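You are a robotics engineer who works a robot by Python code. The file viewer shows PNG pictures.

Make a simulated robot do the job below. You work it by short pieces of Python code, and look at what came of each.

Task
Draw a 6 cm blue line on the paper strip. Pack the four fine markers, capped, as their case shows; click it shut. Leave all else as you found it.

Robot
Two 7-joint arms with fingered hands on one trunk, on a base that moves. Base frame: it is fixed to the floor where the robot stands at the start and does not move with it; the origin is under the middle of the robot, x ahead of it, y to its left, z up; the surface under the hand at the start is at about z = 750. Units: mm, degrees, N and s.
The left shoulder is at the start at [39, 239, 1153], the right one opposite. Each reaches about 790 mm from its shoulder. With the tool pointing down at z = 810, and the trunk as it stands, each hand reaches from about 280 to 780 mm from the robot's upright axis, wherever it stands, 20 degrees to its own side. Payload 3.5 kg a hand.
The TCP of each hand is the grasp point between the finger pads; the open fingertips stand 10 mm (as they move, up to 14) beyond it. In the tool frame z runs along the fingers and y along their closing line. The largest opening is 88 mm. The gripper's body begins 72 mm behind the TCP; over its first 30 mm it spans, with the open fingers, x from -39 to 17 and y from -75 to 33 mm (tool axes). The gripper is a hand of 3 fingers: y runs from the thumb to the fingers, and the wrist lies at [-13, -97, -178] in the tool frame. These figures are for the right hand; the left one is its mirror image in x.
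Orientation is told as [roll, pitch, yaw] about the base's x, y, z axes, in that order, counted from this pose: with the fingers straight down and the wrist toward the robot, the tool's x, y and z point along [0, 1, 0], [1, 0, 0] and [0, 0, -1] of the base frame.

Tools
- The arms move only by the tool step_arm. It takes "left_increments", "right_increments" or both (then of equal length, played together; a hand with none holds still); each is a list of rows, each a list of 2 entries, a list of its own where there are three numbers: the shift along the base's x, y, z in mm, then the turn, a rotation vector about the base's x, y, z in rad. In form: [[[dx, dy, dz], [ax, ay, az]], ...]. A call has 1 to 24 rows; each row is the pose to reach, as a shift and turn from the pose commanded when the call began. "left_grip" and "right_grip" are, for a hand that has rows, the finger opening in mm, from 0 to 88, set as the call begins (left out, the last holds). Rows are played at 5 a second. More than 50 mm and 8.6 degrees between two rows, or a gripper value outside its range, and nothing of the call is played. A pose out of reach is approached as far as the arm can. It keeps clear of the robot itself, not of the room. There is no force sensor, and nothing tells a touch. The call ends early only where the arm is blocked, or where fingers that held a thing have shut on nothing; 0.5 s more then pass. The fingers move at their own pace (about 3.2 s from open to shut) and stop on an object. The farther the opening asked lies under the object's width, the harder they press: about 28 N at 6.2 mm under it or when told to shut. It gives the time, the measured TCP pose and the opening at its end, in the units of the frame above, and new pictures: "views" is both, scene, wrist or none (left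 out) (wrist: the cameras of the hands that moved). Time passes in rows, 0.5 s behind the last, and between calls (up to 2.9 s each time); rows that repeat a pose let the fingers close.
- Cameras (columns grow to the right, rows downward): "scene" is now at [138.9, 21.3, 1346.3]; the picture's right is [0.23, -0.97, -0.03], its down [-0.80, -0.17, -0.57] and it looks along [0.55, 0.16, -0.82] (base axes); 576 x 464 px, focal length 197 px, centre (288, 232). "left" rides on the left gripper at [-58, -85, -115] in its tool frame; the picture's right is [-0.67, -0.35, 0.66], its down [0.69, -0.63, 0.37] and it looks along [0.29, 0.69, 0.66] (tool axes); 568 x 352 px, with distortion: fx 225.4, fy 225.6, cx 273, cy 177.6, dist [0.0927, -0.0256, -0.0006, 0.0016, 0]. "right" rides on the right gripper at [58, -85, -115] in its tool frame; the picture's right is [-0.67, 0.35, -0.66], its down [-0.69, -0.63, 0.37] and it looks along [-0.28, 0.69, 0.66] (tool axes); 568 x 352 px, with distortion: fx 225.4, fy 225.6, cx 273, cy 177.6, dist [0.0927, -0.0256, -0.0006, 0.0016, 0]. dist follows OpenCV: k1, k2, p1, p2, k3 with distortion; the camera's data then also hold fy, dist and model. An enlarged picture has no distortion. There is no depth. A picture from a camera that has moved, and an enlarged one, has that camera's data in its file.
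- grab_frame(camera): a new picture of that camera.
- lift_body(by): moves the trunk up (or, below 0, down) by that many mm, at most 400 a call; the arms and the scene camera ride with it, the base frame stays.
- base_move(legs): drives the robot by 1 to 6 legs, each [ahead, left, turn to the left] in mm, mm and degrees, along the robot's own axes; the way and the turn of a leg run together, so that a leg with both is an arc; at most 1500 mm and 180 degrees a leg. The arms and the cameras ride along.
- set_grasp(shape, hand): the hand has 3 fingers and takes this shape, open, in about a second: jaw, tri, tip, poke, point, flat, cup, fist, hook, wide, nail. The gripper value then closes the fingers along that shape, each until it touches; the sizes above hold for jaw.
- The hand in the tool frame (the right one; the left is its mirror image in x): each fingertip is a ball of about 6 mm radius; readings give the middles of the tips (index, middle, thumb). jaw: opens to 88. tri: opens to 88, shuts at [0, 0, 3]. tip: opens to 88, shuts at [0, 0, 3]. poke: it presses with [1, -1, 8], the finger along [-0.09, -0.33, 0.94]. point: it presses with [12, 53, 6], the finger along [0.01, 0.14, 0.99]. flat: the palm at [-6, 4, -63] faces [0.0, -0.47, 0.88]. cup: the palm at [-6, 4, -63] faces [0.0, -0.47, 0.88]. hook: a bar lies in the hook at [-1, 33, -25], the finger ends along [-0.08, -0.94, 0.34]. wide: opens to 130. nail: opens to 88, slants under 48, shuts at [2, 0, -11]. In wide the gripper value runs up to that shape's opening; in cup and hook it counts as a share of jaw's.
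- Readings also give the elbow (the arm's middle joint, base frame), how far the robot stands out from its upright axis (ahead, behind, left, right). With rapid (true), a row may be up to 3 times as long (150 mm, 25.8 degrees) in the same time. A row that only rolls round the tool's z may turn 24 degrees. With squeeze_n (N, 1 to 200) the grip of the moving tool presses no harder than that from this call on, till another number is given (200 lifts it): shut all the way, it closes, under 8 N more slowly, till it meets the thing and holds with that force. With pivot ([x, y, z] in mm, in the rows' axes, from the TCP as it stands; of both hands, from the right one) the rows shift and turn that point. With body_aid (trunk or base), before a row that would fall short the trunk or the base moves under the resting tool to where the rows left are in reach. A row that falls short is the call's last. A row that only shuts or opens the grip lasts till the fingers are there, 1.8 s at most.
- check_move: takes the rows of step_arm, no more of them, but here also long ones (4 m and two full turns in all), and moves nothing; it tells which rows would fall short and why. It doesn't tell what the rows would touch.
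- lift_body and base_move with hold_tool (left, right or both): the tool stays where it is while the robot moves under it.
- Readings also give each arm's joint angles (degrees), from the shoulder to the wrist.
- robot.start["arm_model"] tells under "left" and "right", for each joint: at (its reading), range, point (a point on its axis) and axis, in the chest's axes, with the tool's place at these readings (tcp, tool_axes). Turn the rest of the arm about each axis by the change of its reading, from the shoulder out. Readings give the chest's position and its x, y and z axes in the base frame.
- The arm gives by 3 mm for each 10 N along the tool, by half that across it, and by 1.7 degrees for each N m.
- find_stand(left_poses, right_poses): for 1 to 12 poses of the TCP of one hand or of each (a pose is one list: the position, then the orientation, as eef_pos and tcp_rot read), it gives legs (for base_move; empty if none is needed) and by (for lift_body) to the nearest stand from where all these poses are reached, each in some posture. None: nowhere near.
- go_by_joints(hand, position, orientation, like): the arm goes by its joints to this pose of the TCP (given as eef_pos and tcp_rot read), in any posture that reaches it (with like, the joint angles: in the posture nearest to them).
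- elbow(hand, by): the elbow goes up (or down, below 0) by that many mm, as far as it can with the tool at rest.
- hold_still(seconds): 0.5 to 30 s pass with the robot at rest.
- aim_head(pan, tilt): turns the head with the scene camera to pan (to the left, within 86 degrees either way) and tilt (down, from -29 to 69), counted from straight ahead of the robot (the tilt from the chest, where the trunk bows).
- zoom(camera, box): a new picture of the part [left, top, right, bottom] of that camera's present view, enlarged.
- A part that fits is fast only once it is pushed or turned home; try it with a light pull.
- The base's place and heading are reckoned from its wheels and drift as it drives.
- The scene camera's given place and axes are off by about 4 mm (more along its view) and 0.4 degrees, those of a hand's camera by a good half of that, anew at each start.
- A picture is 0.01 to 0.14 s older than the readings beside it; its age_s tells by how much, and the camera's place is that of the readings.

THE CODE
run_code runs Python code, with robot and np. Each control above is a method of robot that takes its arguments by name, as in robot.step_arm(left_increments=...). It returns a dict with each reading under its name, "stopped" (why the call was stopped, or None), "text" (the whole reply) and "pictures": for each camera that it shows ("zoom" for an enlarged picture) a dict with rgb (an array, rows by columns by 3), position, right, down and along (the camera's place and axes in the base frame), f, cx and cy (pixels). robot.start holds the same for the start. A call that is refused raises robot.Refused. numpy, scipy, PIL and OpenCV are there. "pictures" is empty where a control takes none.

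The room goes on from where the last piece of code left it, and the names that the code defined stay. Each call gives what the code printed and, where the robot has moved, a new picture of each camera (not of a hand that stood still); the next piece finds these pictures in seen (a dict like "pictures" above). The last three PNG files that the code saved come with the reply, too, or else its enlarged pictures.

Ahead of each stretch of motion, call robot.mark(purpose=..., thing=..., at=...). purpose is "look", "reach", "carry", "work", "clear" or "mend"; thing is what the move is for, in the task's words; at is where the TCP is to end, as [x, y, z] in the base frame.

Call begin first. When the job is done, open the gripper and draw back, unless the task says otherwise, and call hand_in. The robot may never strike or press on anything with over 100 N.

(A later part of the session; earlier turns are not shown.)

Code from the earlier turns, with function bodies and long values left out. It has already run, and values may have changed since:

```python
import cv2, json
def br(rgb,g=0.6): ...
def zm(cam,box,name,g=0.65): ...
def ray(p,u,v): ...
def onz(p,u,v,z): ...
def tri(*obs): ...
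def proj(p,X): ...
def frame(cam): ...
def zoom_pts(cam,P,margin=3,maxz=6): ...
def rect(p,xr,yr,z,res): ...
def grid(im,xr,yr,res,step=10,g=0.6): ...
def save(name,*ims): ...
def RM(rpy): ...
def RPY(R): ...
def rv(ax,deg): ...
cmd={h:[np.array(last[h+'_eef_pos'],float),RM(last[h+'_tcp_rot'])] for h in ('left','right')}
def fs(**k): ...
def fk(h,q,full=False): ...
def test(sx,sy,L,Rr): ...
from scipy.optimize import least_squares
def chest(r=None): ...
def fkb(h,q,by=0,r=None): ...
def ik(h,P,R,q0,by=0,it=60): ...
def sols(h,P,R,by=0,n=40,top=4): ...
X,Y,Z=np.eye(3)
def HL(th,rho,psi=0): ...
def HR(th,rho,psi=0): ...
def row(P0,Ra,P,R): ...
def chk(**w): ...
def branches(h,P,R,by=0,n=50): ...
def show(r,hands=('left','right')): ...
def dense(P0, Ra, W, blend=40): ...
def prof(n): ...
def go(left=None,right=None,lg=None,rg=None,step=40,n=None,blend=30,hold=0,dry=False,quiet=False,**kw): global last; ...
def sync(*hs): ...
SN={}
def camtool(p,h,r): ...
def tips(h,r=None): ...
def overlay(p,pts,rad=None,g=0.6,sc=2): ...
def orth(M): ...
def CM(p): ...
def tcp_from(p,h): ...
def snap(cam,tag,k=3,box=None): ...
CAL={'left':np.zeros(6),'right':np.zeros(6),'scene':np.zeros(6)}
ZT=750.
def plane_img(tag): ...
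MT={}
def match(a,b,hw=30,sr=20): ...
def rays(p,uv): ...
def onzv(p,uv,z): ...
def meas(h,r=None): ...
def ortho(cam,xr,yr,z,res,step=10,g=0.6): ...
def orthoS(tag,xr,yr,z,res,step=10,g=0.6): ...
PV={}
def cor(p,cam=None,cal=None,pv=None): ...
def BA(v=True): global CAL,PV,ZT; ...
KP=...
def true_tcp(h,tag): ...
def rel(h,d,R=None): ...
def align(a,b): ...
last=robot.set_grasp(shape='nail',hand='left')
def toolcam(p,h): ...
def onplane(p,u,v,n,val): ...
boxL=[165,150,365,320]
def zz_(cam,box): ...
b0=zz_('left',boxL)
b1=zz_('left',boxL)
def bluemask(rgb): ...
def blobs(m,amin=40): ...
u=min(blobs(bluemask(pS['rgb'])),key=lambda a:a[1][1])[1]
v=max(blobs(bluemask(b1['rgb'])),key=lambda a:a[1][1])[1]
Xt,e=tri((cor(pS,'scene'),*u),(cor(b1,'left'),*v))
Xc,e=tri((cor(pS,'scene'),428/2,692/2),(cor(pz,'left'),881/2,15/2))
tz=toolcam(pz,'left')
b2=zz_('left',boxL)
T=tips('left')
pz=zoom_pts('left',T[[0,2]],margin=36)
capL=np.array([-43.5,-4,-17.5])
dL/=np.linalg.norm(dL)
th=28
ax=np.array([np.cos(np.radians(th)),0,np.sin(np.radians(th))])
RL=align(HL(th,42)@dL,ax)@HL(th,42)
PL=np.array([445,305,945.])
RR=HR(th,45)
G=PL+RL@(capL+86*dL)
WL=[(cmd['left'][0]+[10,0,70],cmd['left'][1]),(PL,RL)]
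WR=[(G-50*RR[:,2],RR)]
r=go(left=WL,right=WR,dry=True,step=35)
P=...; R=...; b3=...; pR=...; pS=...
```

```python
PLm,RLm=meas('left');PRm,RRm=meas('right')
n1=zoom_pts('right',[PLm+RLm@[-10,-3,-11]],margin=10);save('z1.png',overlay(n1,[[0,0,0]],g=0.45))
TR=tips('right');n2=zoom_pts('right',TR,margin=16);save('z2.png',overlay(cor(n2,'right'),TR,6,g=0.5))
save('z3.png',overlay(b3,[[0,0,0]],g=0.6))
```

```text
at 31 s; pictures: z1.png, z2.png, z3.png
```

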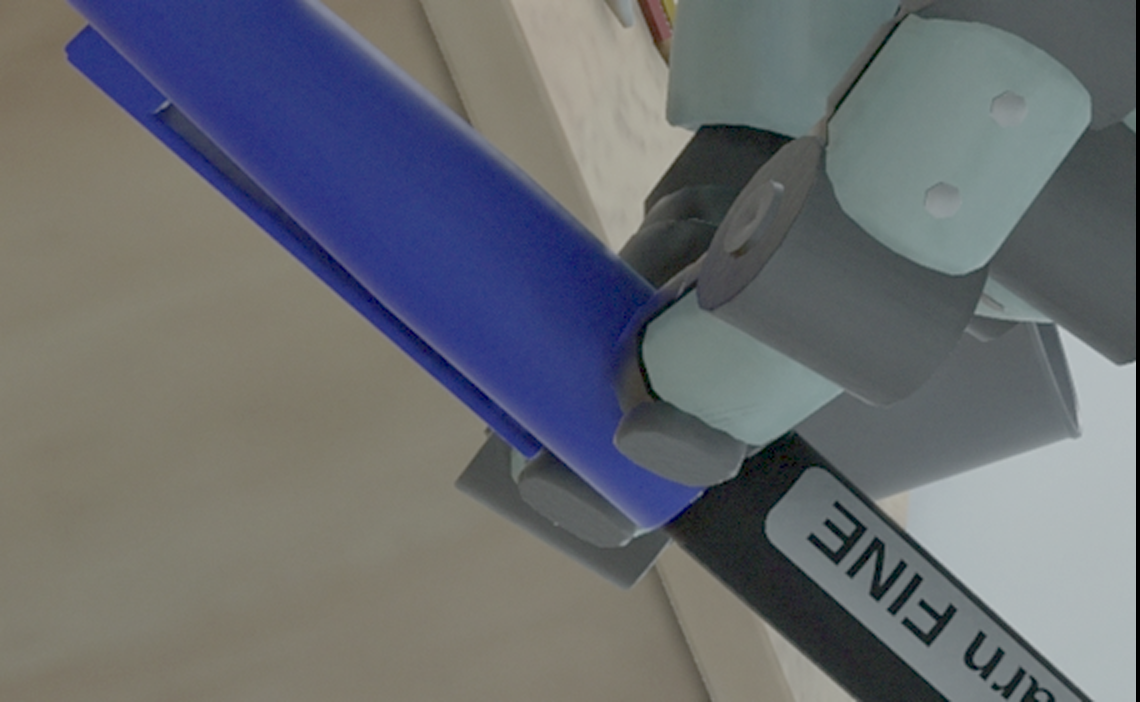

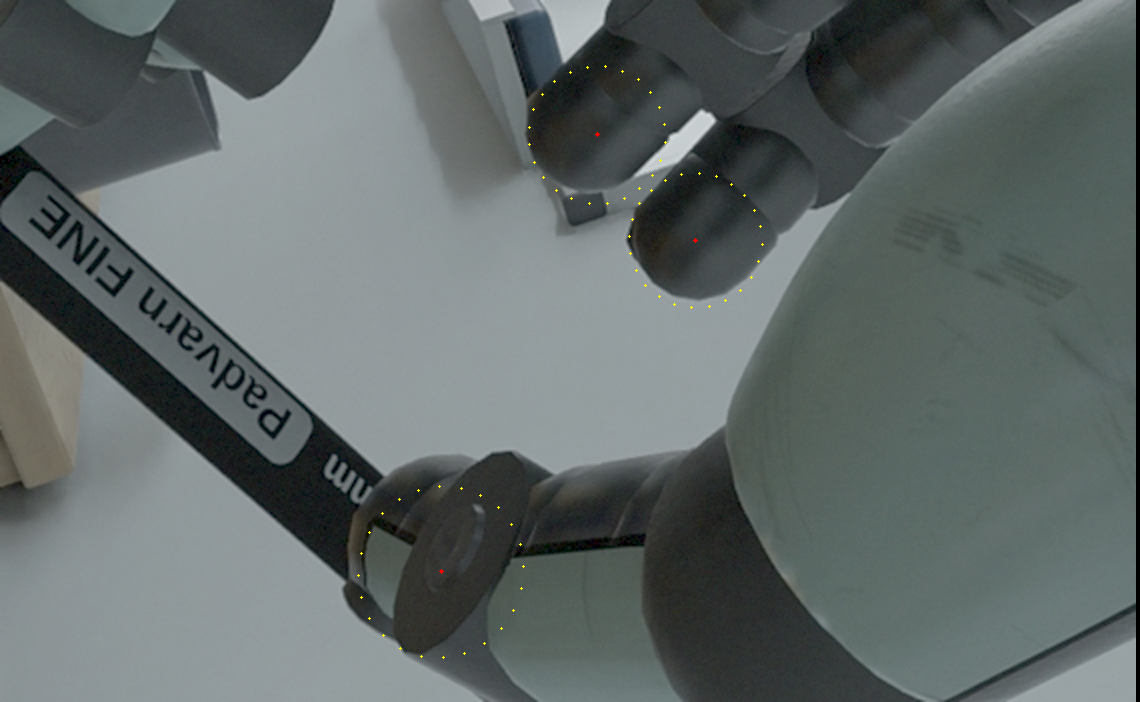

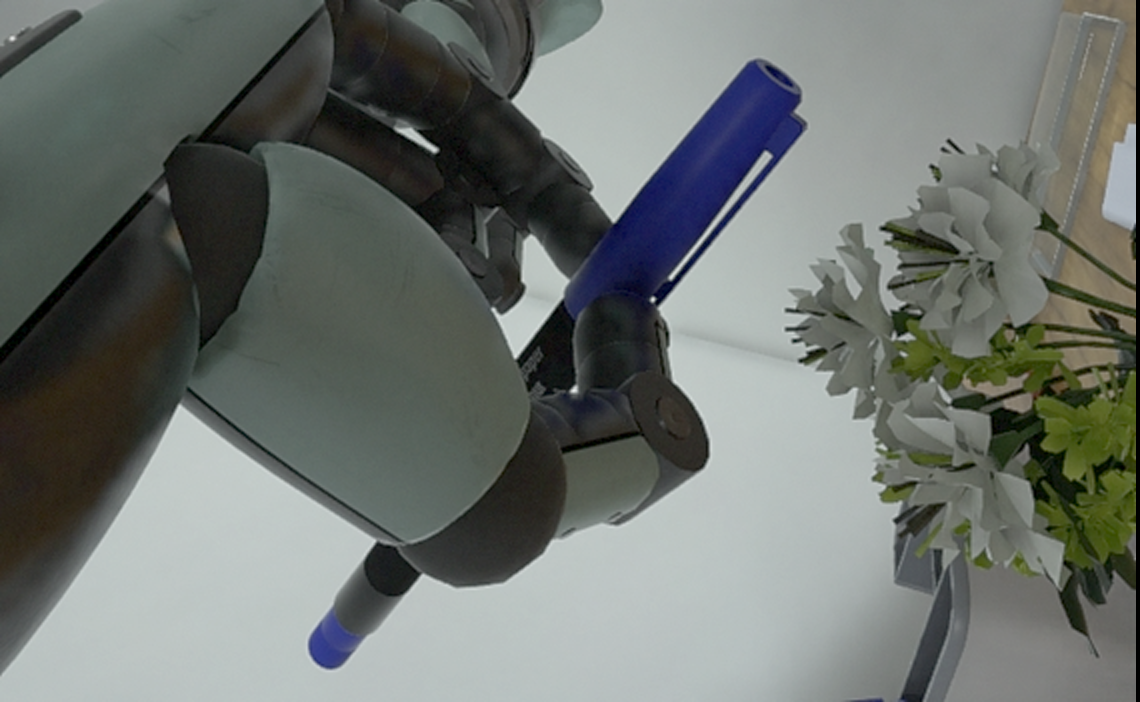

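```python
KP+=[(n2,'right',(593/2,126/2),TR[0],1.0),(n2,'right',(696/2,235/2),TR[1],1.0),(n2,'right',(440/2,549/2),TR[2],1.3)]
TP=[[(b3,'left',777/2,77/2),(pS,'scene',514/2,801/2),(pR,'right',212/2,52/2)],[(b3,'left',328/2,651/2),(pS,'scene',630/2,144/2),(pR,'right',878/2,642/2)]]
def BA(v=False):
    global CAL,ZT,PV
    tags=sorted({t for k,m in MT.items() if len(m)>=3 for t in k})
    for t in SN: SN[t]['tag']=t
    def un(x): return {'left':x[:6],'right':x[6:12],'scene':x[12:18]},750+x[18],{t:x[19+6*i:25+6*i] for i,t in enumerate(tags)}
    def fast(p,c):
        C=p.setdefault('_C',None)
        if C is None: C=p['_C']=CM(p)
        q=dict(p); q['position']=p['position']+C@c[:3]; q['right'],q['down'],q['along']=(C@cv2.Rodrigues(np.radians(c[3:]))[0]).T; return q
    def res(x,v=False):
        cal,zt,pv=un(x); o=[x[:12]/np.tile([1.5,1.5,2,.2,.2,.2],2),x[12:18]/[2.5,2.5,7,.3,.3,.3],[x[18]/2],x[19:]/np.tile([.6,.6,.6,.1,.1,.1],len(tags))]
        cs={t:fast(SN[t],cal[SN[t]['cam']]+pv[t]) for t in tags}
        for (a,b),m in MT.items():
            if len(m)<3: continue
            e=(onzv(cs[a],m[:,:2],zt)-onzv(cs[b],m[:,2:],zt))[:,:2]
            if v: print('  ',a,b,len(m),np.median(e,0),np.median(np.abs(e),0))
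            e=e/np.sqrt(1+(np.linalg.norm(e,axis=1,keepdims=True)/0.5))
            o.append((e/[0.15,0.3]).ravel()/np.sqrt(max(1,len(m)/25)))
        for p_,cam,uv,Pw,sg in KP:
            o_,d=ray(fast(p_,cal[cam]),*uv); o.append(np.cross(d,Pw-o_)/sg)
        for tr in TP:
            ob=[(fast(p_,cal[c_]),u,v_) for p_,c_,u,v_ in tr]; Xw=tri(*ob)[0]
            for q,u,v_ in ob:
                o_,d=ray(q,u,v_); o.append(np.cross(d,Xw-o_)/1.0)
        return np.concatenate(o)
    x0=np.concatenate([CAL['left'],CAL['right'],CAL['scene'],[ZT-750]]+[PV.get(t,np.zeros(6)) for t in tags])
    s=least_squares(res,x0,max_nfev=12); res(s.x,v)
    CAL,ZT,PV=un(s.x); print(CAL,ZT)
BA()
def tr3(tr): return tri(*[(cor(p_,c_),u,v) for p_,c_,u,v in tr])
(A,e1),(B,e2)=tr3(TP[0]),tr3(TP[1]);print(A,e1,B,e2,np.linalg.norm(B-A))
print('in left',RLm.T@(A-PLm),RLm.T@(B-PLm));print('in right',RRm.T@(A-PRm),RRm.T@(B-PRm))
```

```text
{'left': array([ 1.52, -1.79, -1.5 , -0.07,  0.07,  0.12]), 'right': array([-0.05,  0.56, -0.12, -0.02, -0.02,  0.02]), 'scene': array([ 0.22, -1.11, 12.01, -0.17,  0.15,  0.17])} 750.269475123527
[400.94 313.11 932.33] [0.2, 0.1, 0.1] [526.76 315.79 993.8 ] [0.3, 0.5, 0.6] 140.0646637391686
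in left [-43.8   -1.67 -17.17] [94.22 -6.06  6.26]
in right [85.28  1.38 44.11] [-54.69   0.35  49.17]
at 31 s; pictures: none, as the robot has not moved
```

```python
sync()
dW=(B-A)/np.linalg.norm(B-A); RR2=align(RRm[:,0],-dW)@RRm
PR2=A+83*dW-RR2@[0,-0.7,2.0]
robot.mark(purpose='reach',thing='blue fine marker (barrel)',at=[float(v) for v in PR2])
go(right=[(PR2,RR2)],rg=18,step=15)
boxR=[130,105,340,235]
def three(tag=None,g=0.5):
    global PLm,RLm,PRm,RRm,vL,vR,vS
    PLm,RLm=meas('left');PRm,RRm=meas('right')
    vL=zz_('left',boxL);vR=zz_('right',boxR);vS=zz_('scene',[252,185,348,262])
boxR=[90,60,370,280]
three()
save('z1.png',overlay(cor(vR,'right'),tips('right'),6,g=0.5));save('z2.png',overlay(cor(vS,'scene'),tips('right'),6));save('z3.png',overlay(cor(vL,'left'),tips('right'),6))
```

```text
right err [-1.32 -1.04  0.99] [-0.07 -0.55  0.06]
t 32.6 stopped: None chest [74.4, 241.0, 1150.8]
right [475.7, 312.8, 972.3] [-35.0, -39.0, 115.1] w 14.8 [[4.5, 15.6, 4.1], [-9.6, 15.3, 2.6], [-0.3, -14.3, 2.6]] q [49.6, 39.4, -49.3, 112.6, 110.2, -31.2, -61.8] elb [340.2, -137.3, 984.7]
["right joints allow a turn about the tool's z of: [10.0, -340.0]"]
at 33 s; pictures: scene, right, z1.png, z2.png, z3.png
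```

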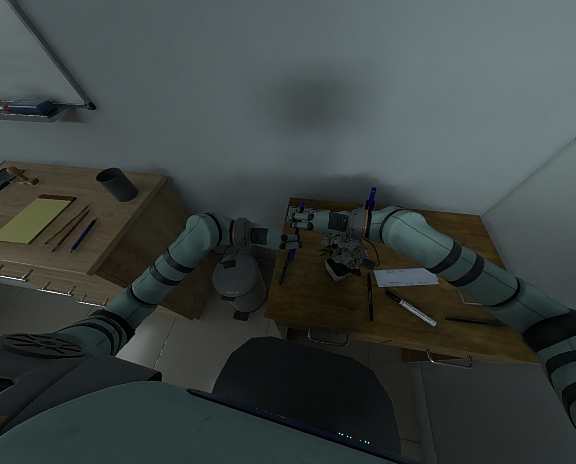

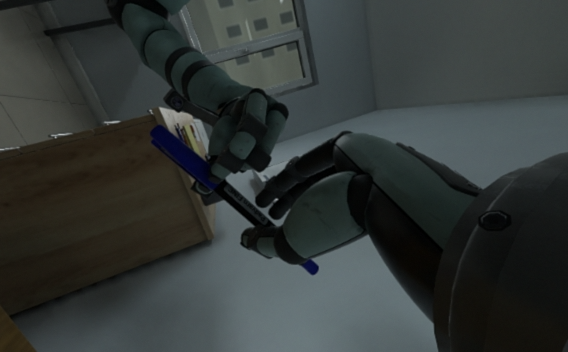

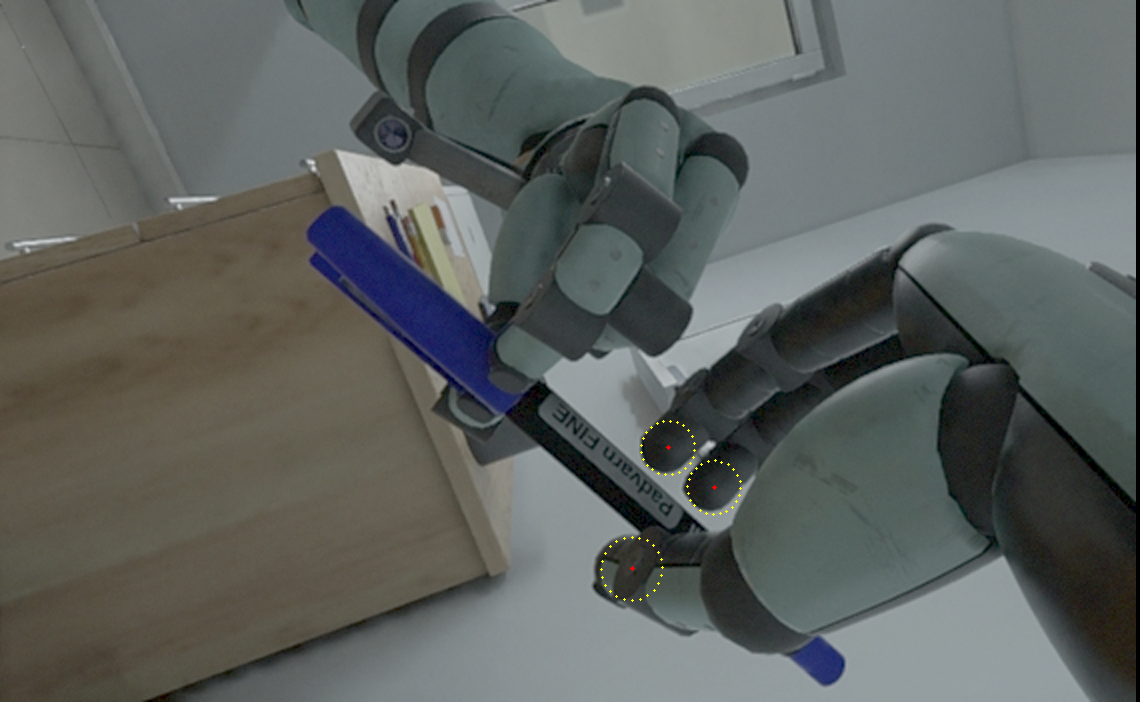

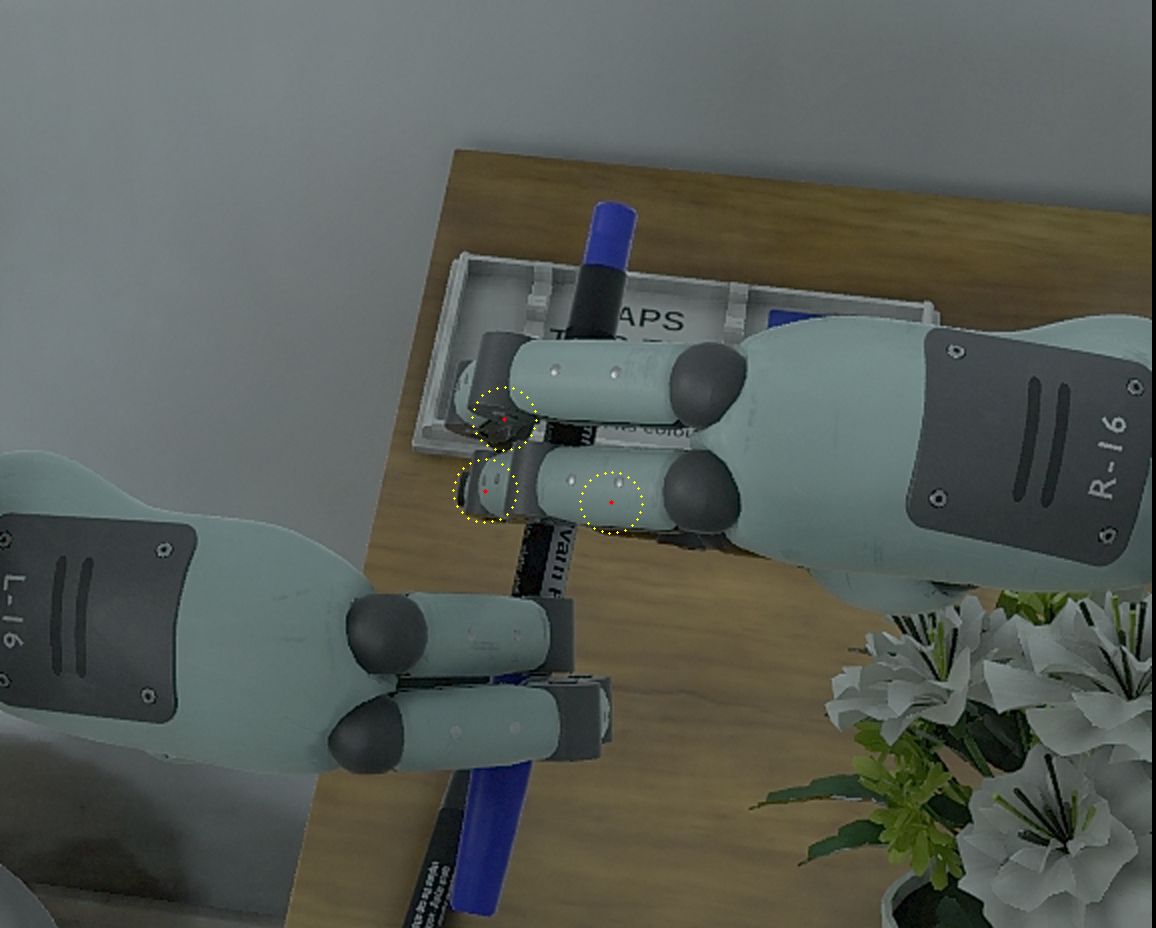

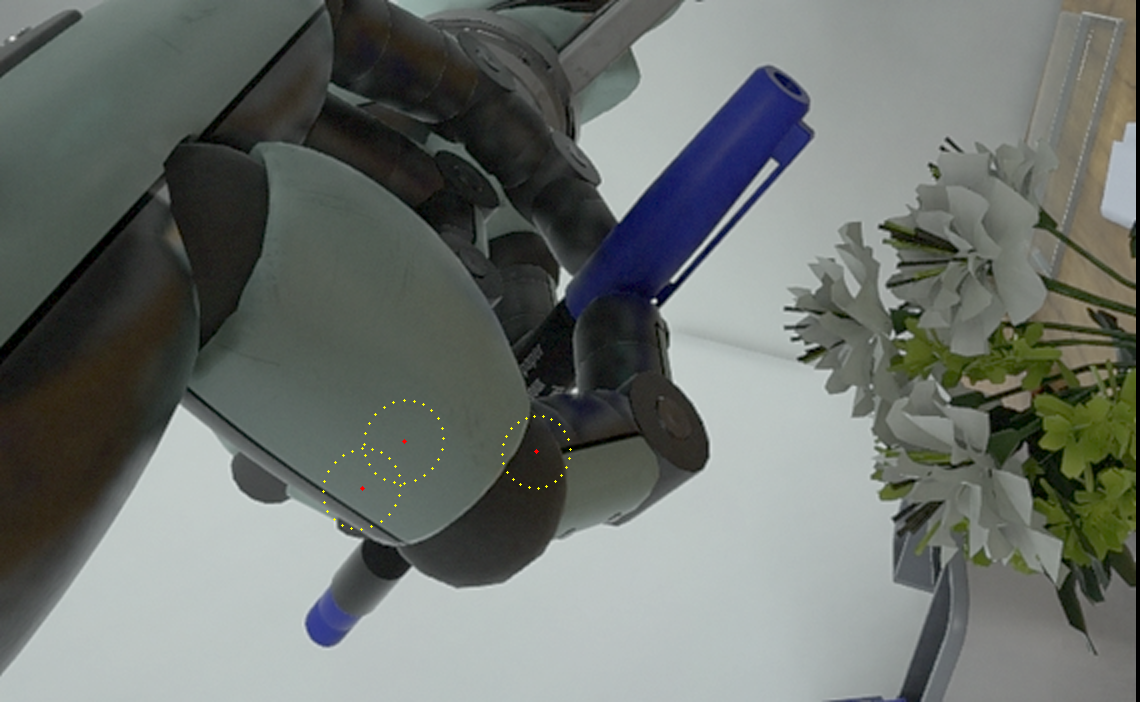

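```python
def pt(l=None,s=None,r=None):
    return tr3([(p_,c_,uv[0]/2-.25,uv[1]/2-.25) for p_,c_,uv in ((vL,'left',l),(vS,'scene',s),(vR,'right',r)) if uv is not None])
def rep(A,B):
    print('len',np.linalg.norm(B-A),'in left',RLm.T@(A-PLm),RLm.T@(B-PLm))
    a,b=RRm.T@(A-PRm),RRm.T@(B-PRm);print('in right',a,b,'at x=0',a+(b-a)*a[0]/(a[0]-b[0]))
(A,e1),(B,e2)=pt((789,85),(473,913),(323,223)),pt((325,628),(615,205),(830,669));print(A,e1,B,e2);rep(A,B)
print('lens',proj(cor(vR,'right'),cor(vL,'left')['position'])*2)
tz=toolcam(vR,'right')
print([onplane(tz,u/2,v/2,X,x) for u,v,x in ((669,446,4.7),(713,483,-9.3),(629,566,-.4))])
a,b=onplane(tz,323/2,223/2,Z,2),onplane(tz,830/2,669/2,Z,2);print(a,b,np.linalg.norm(a-b))
```

```text
[401.02 314.79 930.07] [0.6, 0.1, 0.7] [524.66 313.91 995.46] [0.1, 0.3, 0.3]
len 139.86747846696633 in left [-44.76  -3.85 -16.94] [93.29 -2.48  5.5 ]
in right [83.16 -0.64  5.95] [-56.62  -1.06   1.07] at x=0 [ 0.   -0.89  3.04]
lens [[386.72 130.06]]
[array([ 4.7 , 15.21,  3.02]), array([-9.3 , 16.22,  2.86]), array([ -0.4 , -13.54,   3.94])]
[82.89 -3.64  2.  ] [-57.32  -0.41   2.  ] 140.24602778846034
at 33 s; pictures: none, as the robot has not moved
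```

```python
go(right=rel('right',RRm@[0,-0.7,1.0]),n=1,hold=3,rg=0,squeeze_n=10)
three()
save('z1.png',overlay(cor(vR,'right'),tips('right'),6,g=0.5));save('z2.png',overlay(cor(vS,'scene'),tips('right'),6));save('z3.png',overlay(cor(vL,'left'),tips('right'),6))
```

```text
right err [-1.21 -0.07  1.16] [-0.04 -0.55  0.04]
t 33.9 stopped: None chest [74.3, 240.8, 1150.8]
right [474.8, 314.2, 970.5] [-35.1, -39.0, 115.0] w 5.9 [[5.4, 8.4, 2.7], [-9.4, 9.2, 3.3], [0.1, -7.5, 1.9]] q [49.5, 39.2, -49.5, 112.4, 109.9, -31.1, -61.9] elb [337.7, -135.1, 983.6]
["right joints allow a turn about the tool's z of: [10.0, -340.0]"]
at 34 s; pictures: scene, right, z1.png, z2.png, z3.png
```

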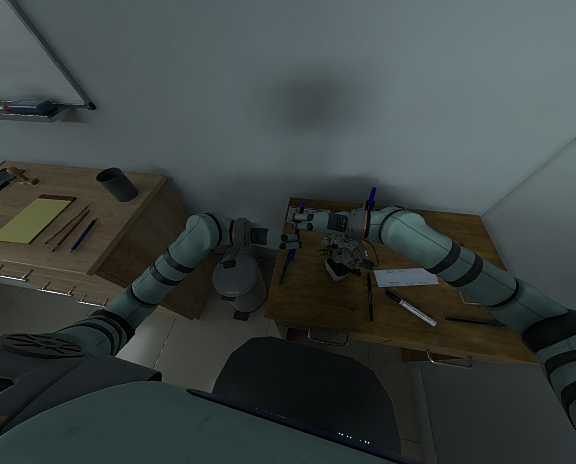

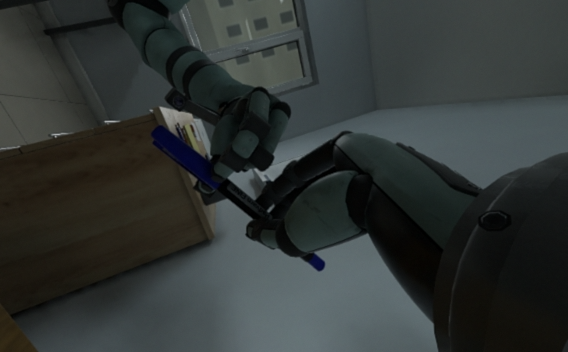

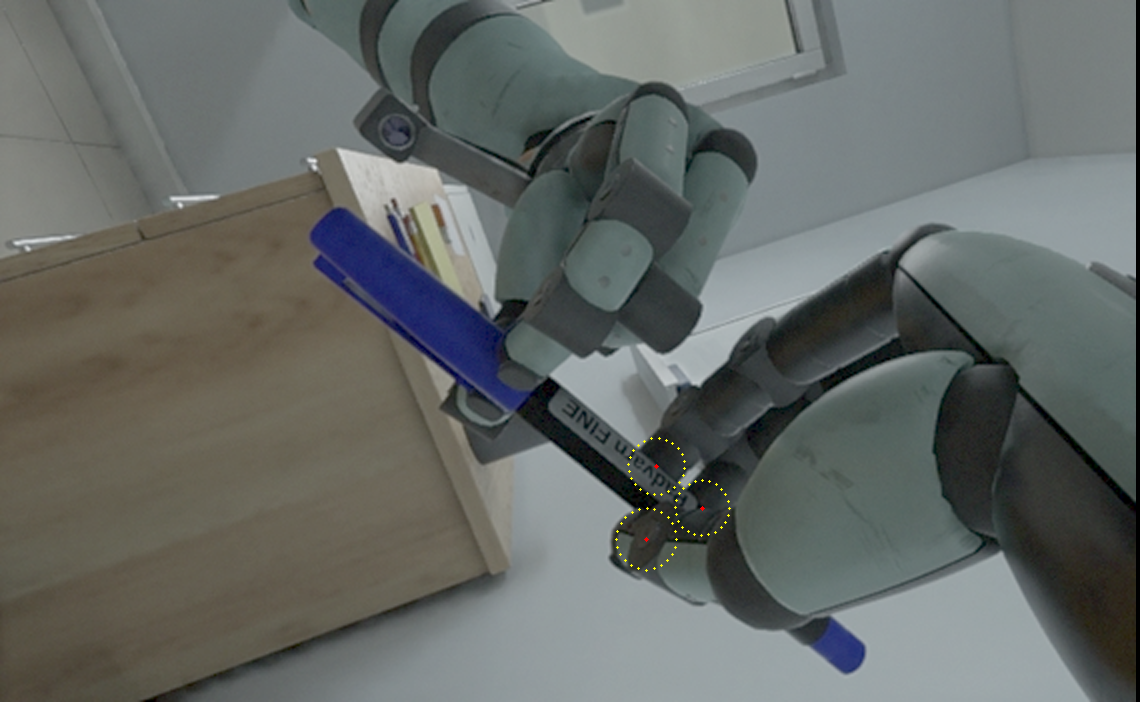

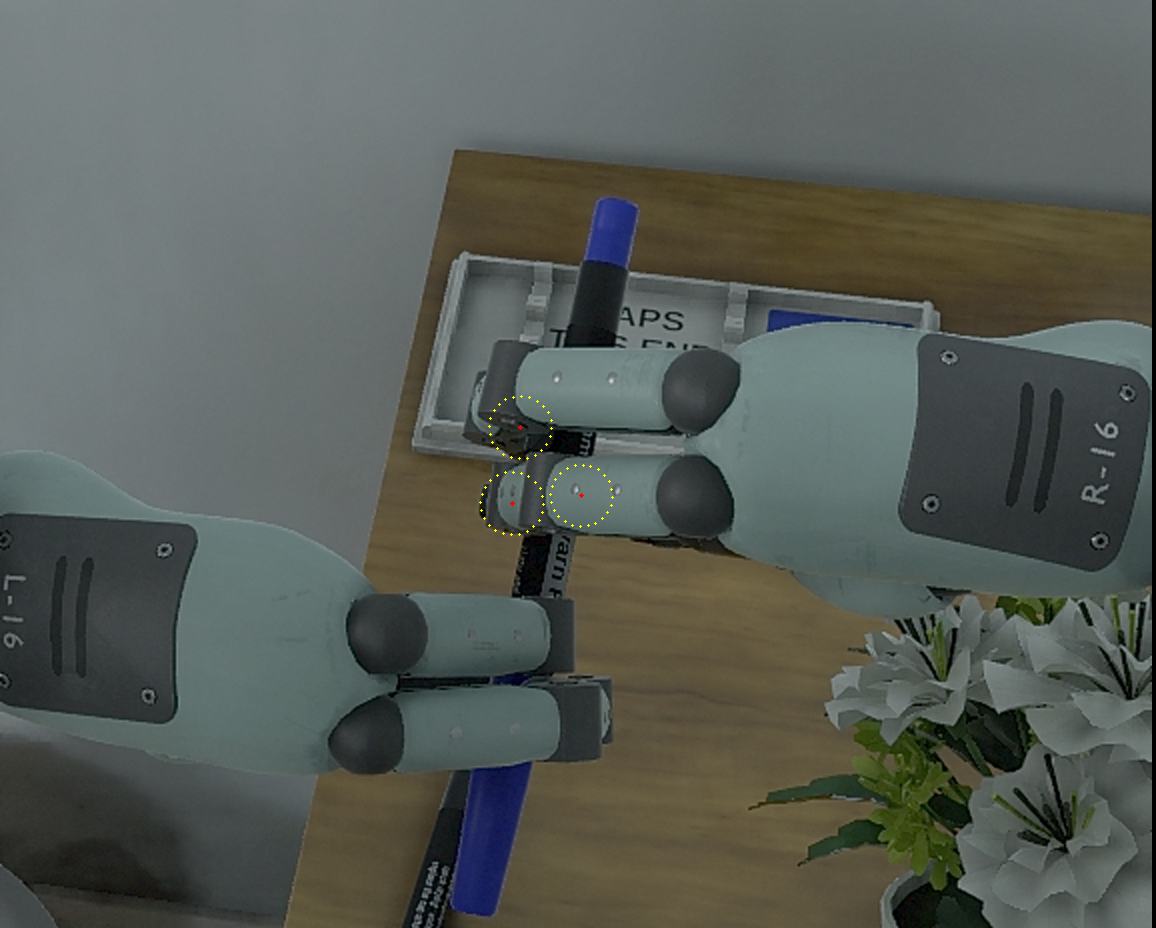

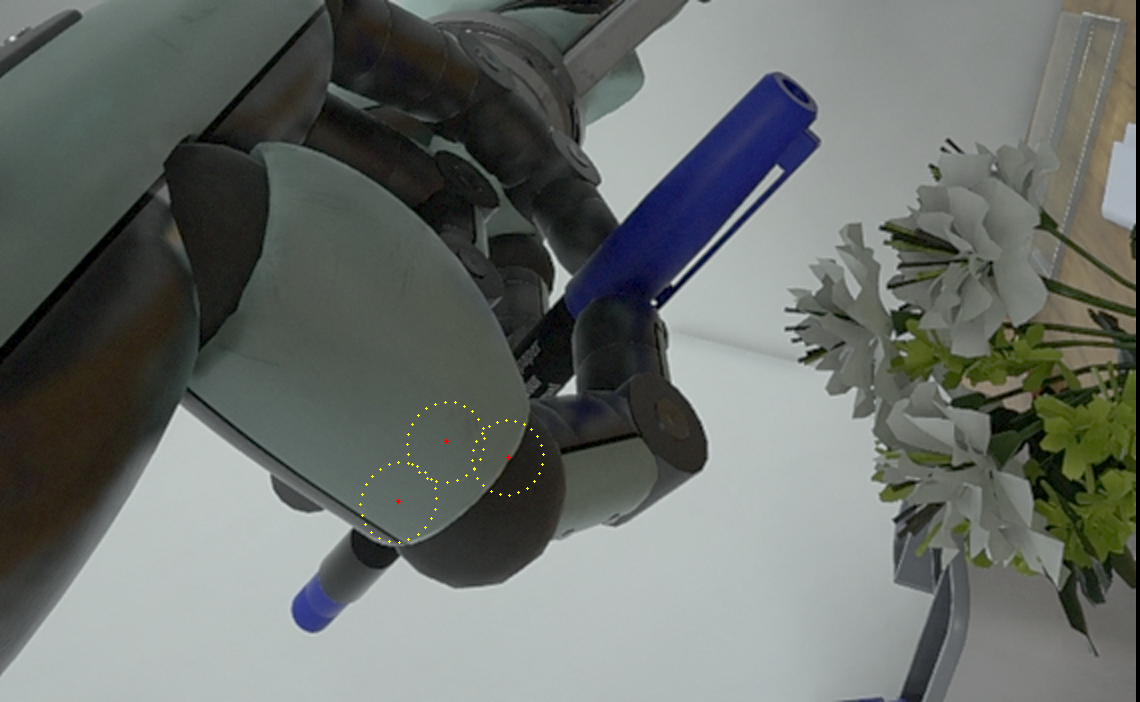

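```python
(A,e1),(B,e2)=pt((797,92),(473,914),(327,225)),pt((311,614),(617,201),(851,657));print(A,e1,B,e2);rep(A,B)
dW=(B-A)/np.linalg.norm(B-A)
REF=dict(vL=vL,vR=vR,vS=vS,A=A,B=B,L=(PLm,RLm),R=(PRm,RRm),cmd=[cmd['right'][0].copy(),cmd['right'][1].copy()])
boxN=[180,150,275,209];REF['near']=zz_('right',boxN)
robot.mark(purpose='work',thing='blue fine marker (pull off its cap)',at=[float(v) for v in PRm+55*dW])
go(right=rel('right',9*dW),step=4,rg=0,squeeze_n=14)
three()
def sv():
    save('z1.png',overlay(vR,[[0,0,0]],g=0.5));save('z2.png',overlay(vS,[[0,0,0]]));save('z3.png',overlay(vL,[[0,0,0]]))
sv()
```

```text
[401.7  314.9  929.33] [0.3, 0.4, 0.1] [522.78 313.02 999.16] [0.2, 0.0, 0.2]
len 139.78337658726366 in left [-44.55  -4.85 -16.26] [93.77  0.64  3.09]
in right [83.07 -1.33  5.06] [-56.39   1.22  -4.08] at x=0 [ 0.    0.19 -0.38]
right err [-3.26 -0.74 -0.97] [-0.04 -0.43  0.14]
t 35.2 stopped: None chest [74.3, 240.8, 1150.8]
right [480.8, 312.5, 972.5] [-34.9, -38.9, 115.1] w 3.1 [[5.4, 8.4, 2.7], [-9.4, 9.2, 3.3], [1.8, -7.1, 2.6]] q [50.0, 38.9, -48.7, 111.3, 111.7, -32.4, -62.6] elb [341.8, -133.6, 987.0]
["right joints allow a turn about the tool's z of: [10.0, -340.0]"]
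at 35 s; pictures: scene, right, z1.png, z2.png, z3.png
```

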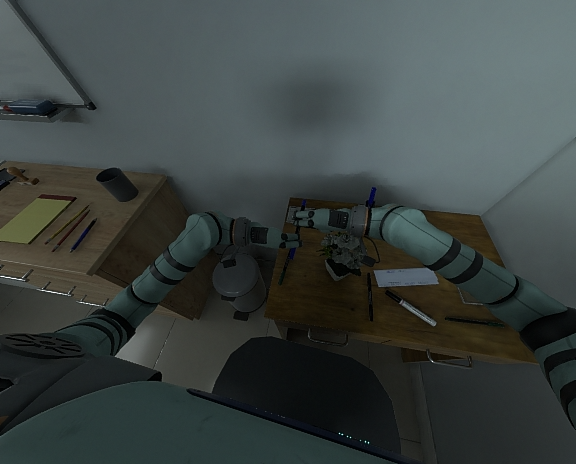

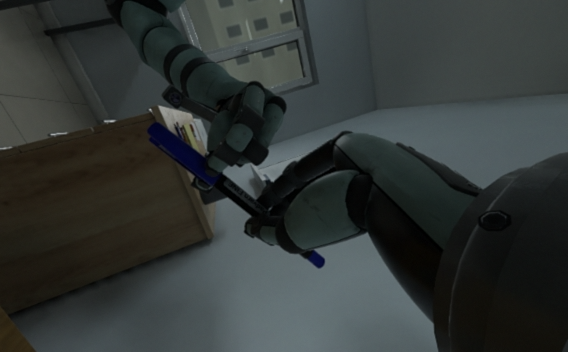

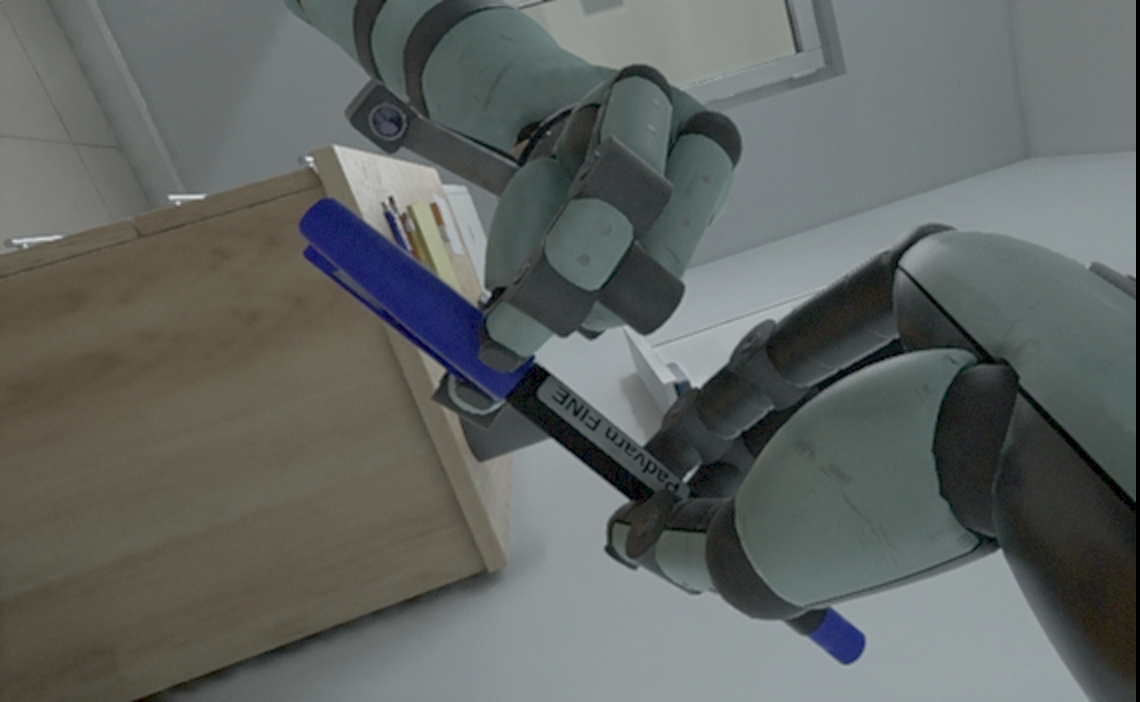

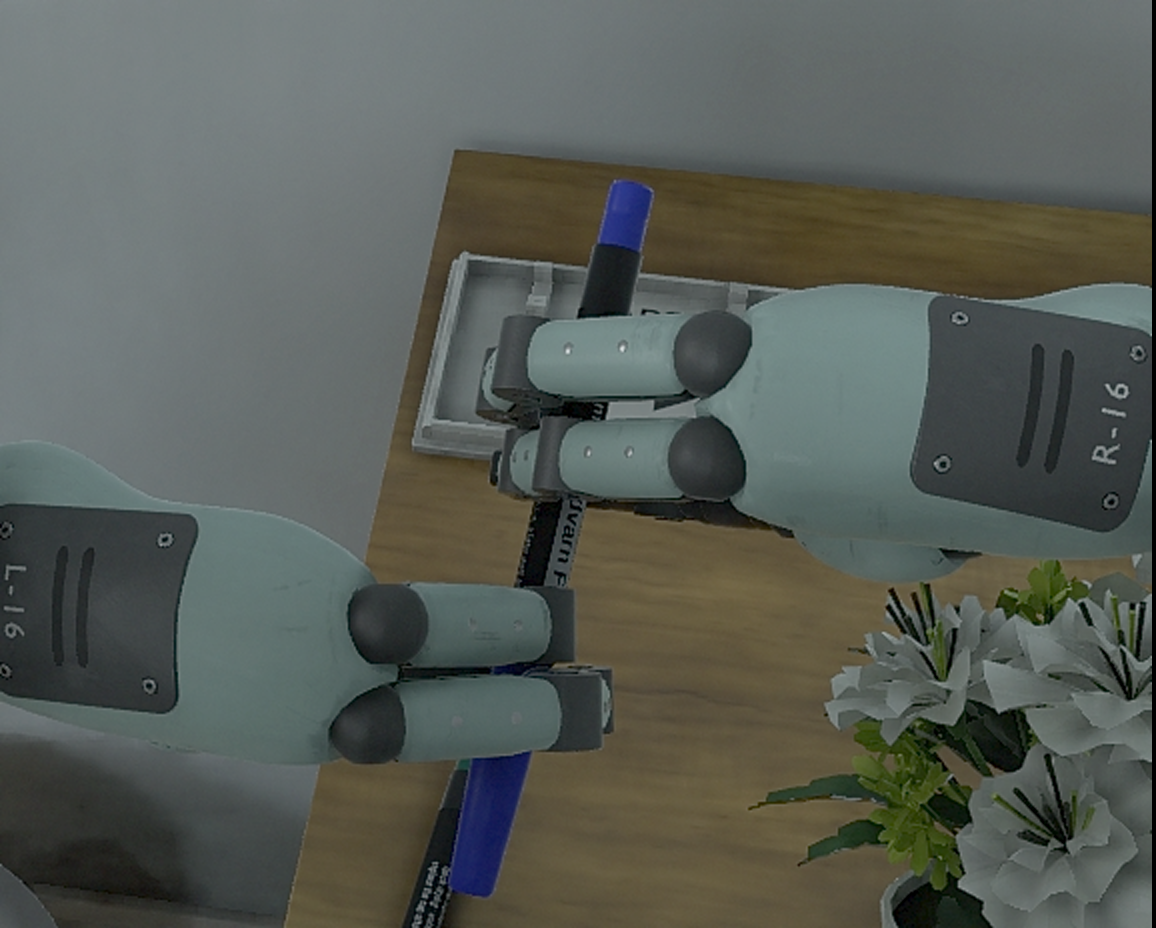

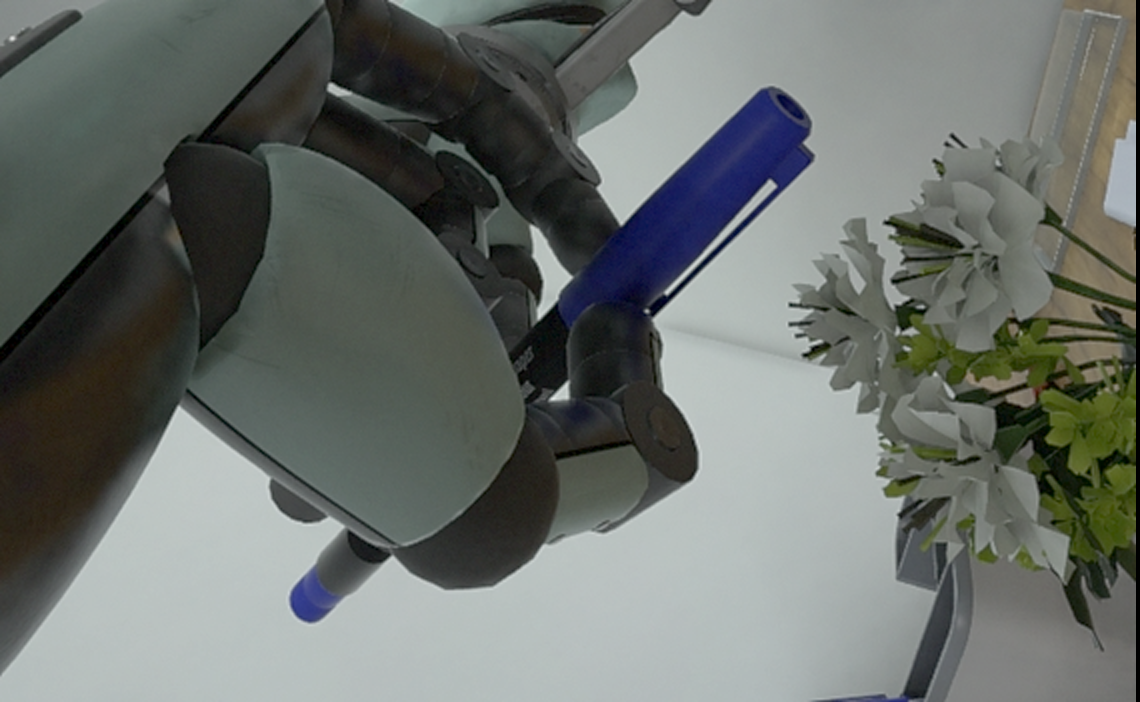

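```python
(A,e1),(B,e2)=pt((789,107),(471,895),(316,215)),pt((309,604),(632,183),(850,649));print(A,e1,B,e2);rep(A,B)
print('left moved',PLm-REF['L'][0],'right moved',PRm-REF['R'][0]);show(last)
n=zz_('right',[205,180,300,239]);n2=zz_('right',[215,200,310,259])
save('z1.png',br(REF['near']['rgb'],.5),br(zz_('right',boxN)['rgb'],.5));save('z2.png',overlay(cor(n,'right'),tips('right'),6,g=0.45));save('z3.png',overlay(n2,[[0,0,0]],g=0.45))
```

```text
[404.92 316.16 929.93] [0.3, 0.1, 0.4] [ 525.6   310.65 1001.24] [0.6, 0.4, 0.4]
len 140.27649721909825 in left [-41.99  -5.49 -16.19] [96.44  3.92  4.47]
in right [86.06 -0.19  7.1 ] [-53.59   0.93  -6.04] at x=0 [ 0.   0.5 -1. ]
left moved [ 0.92  0.61 -0.48] right moved [ 5.75 -0.79  2.36]
t 35.2 stopped: None chest [74.3, 240.8, 1150.8]
left [447.0, 306.2, 948.0] [44.2, -36.5, -112.4] w 4.8 [[-4.5, 5.1, -10.7], [7.0, -1.4, -48.4], [-1.3, -11.9, -12.0]] q [13.9, 36.9, -15.4, 125.6, 113.8, -57.2, -69.8] elb [175.3, 651.7, 904.6]
right [480.8, 312.5, 972.5] [-34.9, -38.9, 115.1] w 3.1 [[5.4, 8.4, 2.7], [-9.4, 9.2, 3.3], [1.8, -7.1, 2.6]] q [50.0, 38.9, -48.7, 111.3, 111.7, -32.4, -62.6] elb [341.8, -133.6, 987.0]
["right joints allow a turn about the tool's z of: [10.0, -340.0]"]
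at 35 s; pictures: z1.png, z2.png, z3.png
```

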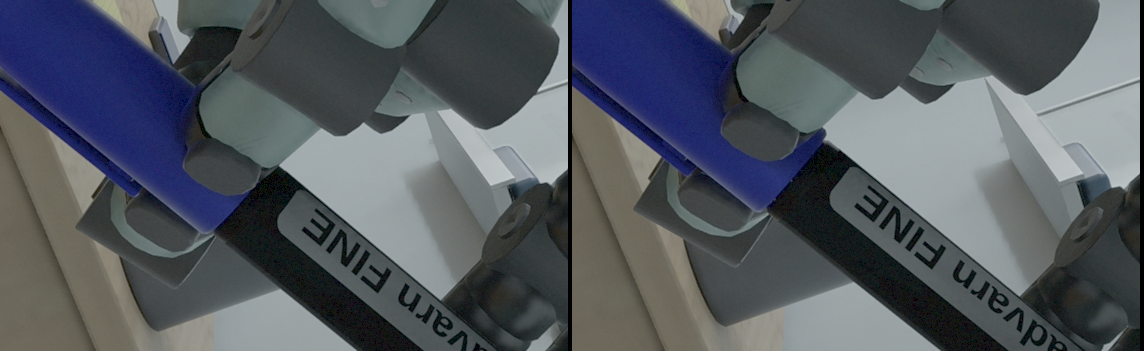

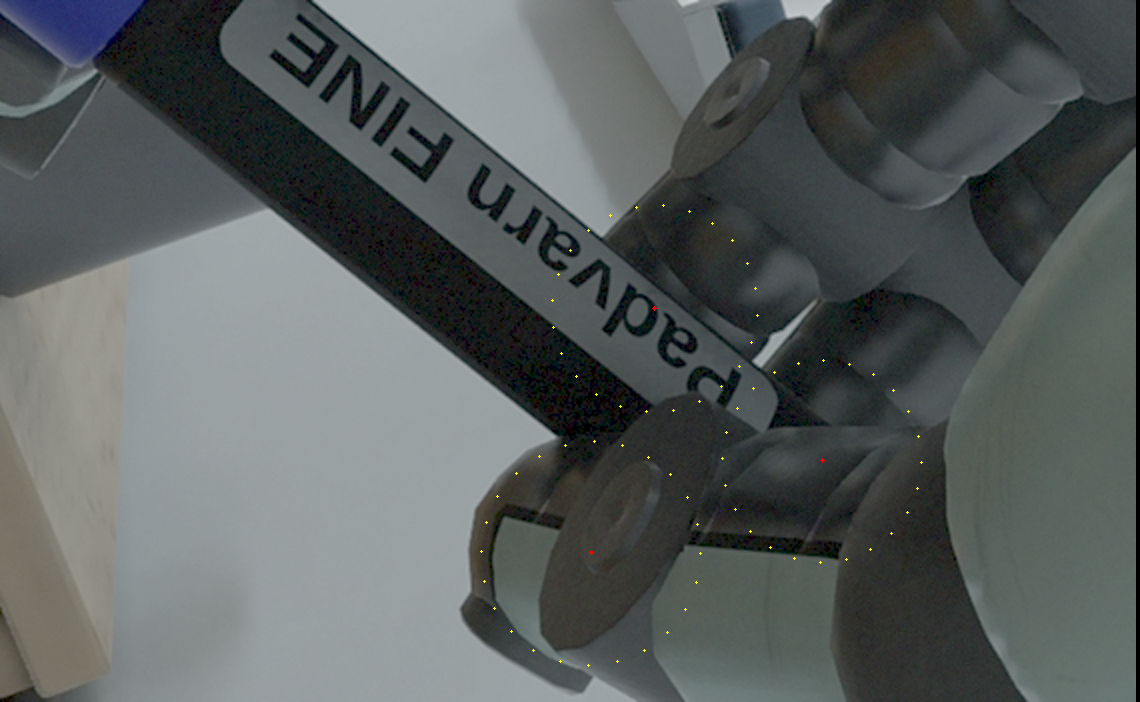

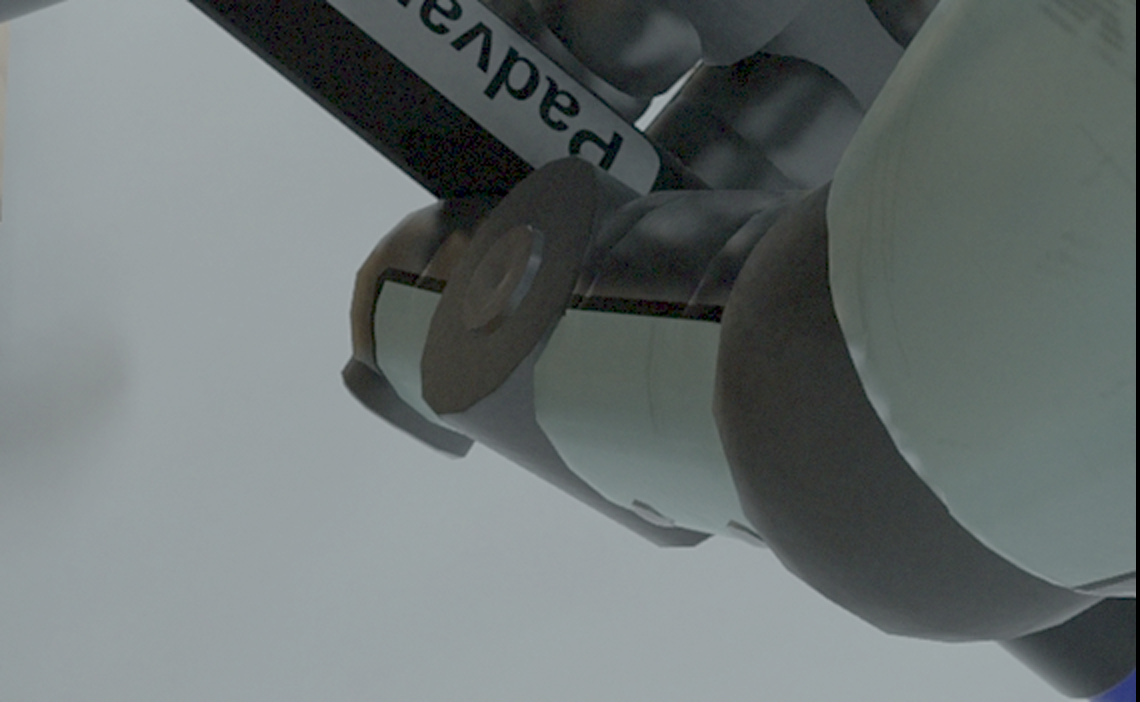

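```python
dW=(B-A)/np.linalg.norm(B-A)
go(left=rel('left',-2*dW),right=rel('right',6*dW),n=3,lg=0,rg=0,squeeze_n=18)
three();sv()
```

```text
left err [-0.39 -0.04 -1.38] [ 0.06 -0.02  0.04]
right err [ 1.04 -1.19  0.69] [-0.15 -0.59 -0.05]
t 36.3 stopped: None chest [74.3, 240.7, 1150.8]
left [442.8, 304.4, 945.9] [44.3, -36.4, -112.6] w 5.0 [[-2.7, 6.0, -10.6], [7.0, -1.4, -48.4], [-2.3, -10.9, -12.2]] q [13.3, 36.7, -15.7, 126.0, 113.3, -57.1, -70.1] elb [170.6, 648.1, 902.7]
right [489.0, 311.4, 976.9] [-35.1, -38.8, 115.0] w 2.2 [[4.5, 8.6, 3.2], [-8.7, 4.9, 3.5], [0.8, -6.9, 2.5]] q [50.5, 38.7, -47.9, 110.2, 113.2, -33.3, -63.2] elb [343.2, -134.0, 985.2]
["left joints allow a turn about the tool's z of: [180.0, -80.0]", "right joints allow a turn about the tool's z of: [10.0, -340.0]"]
at 36 s; pictures: scene, right, left, z1.png, z2.png, z3.png
```

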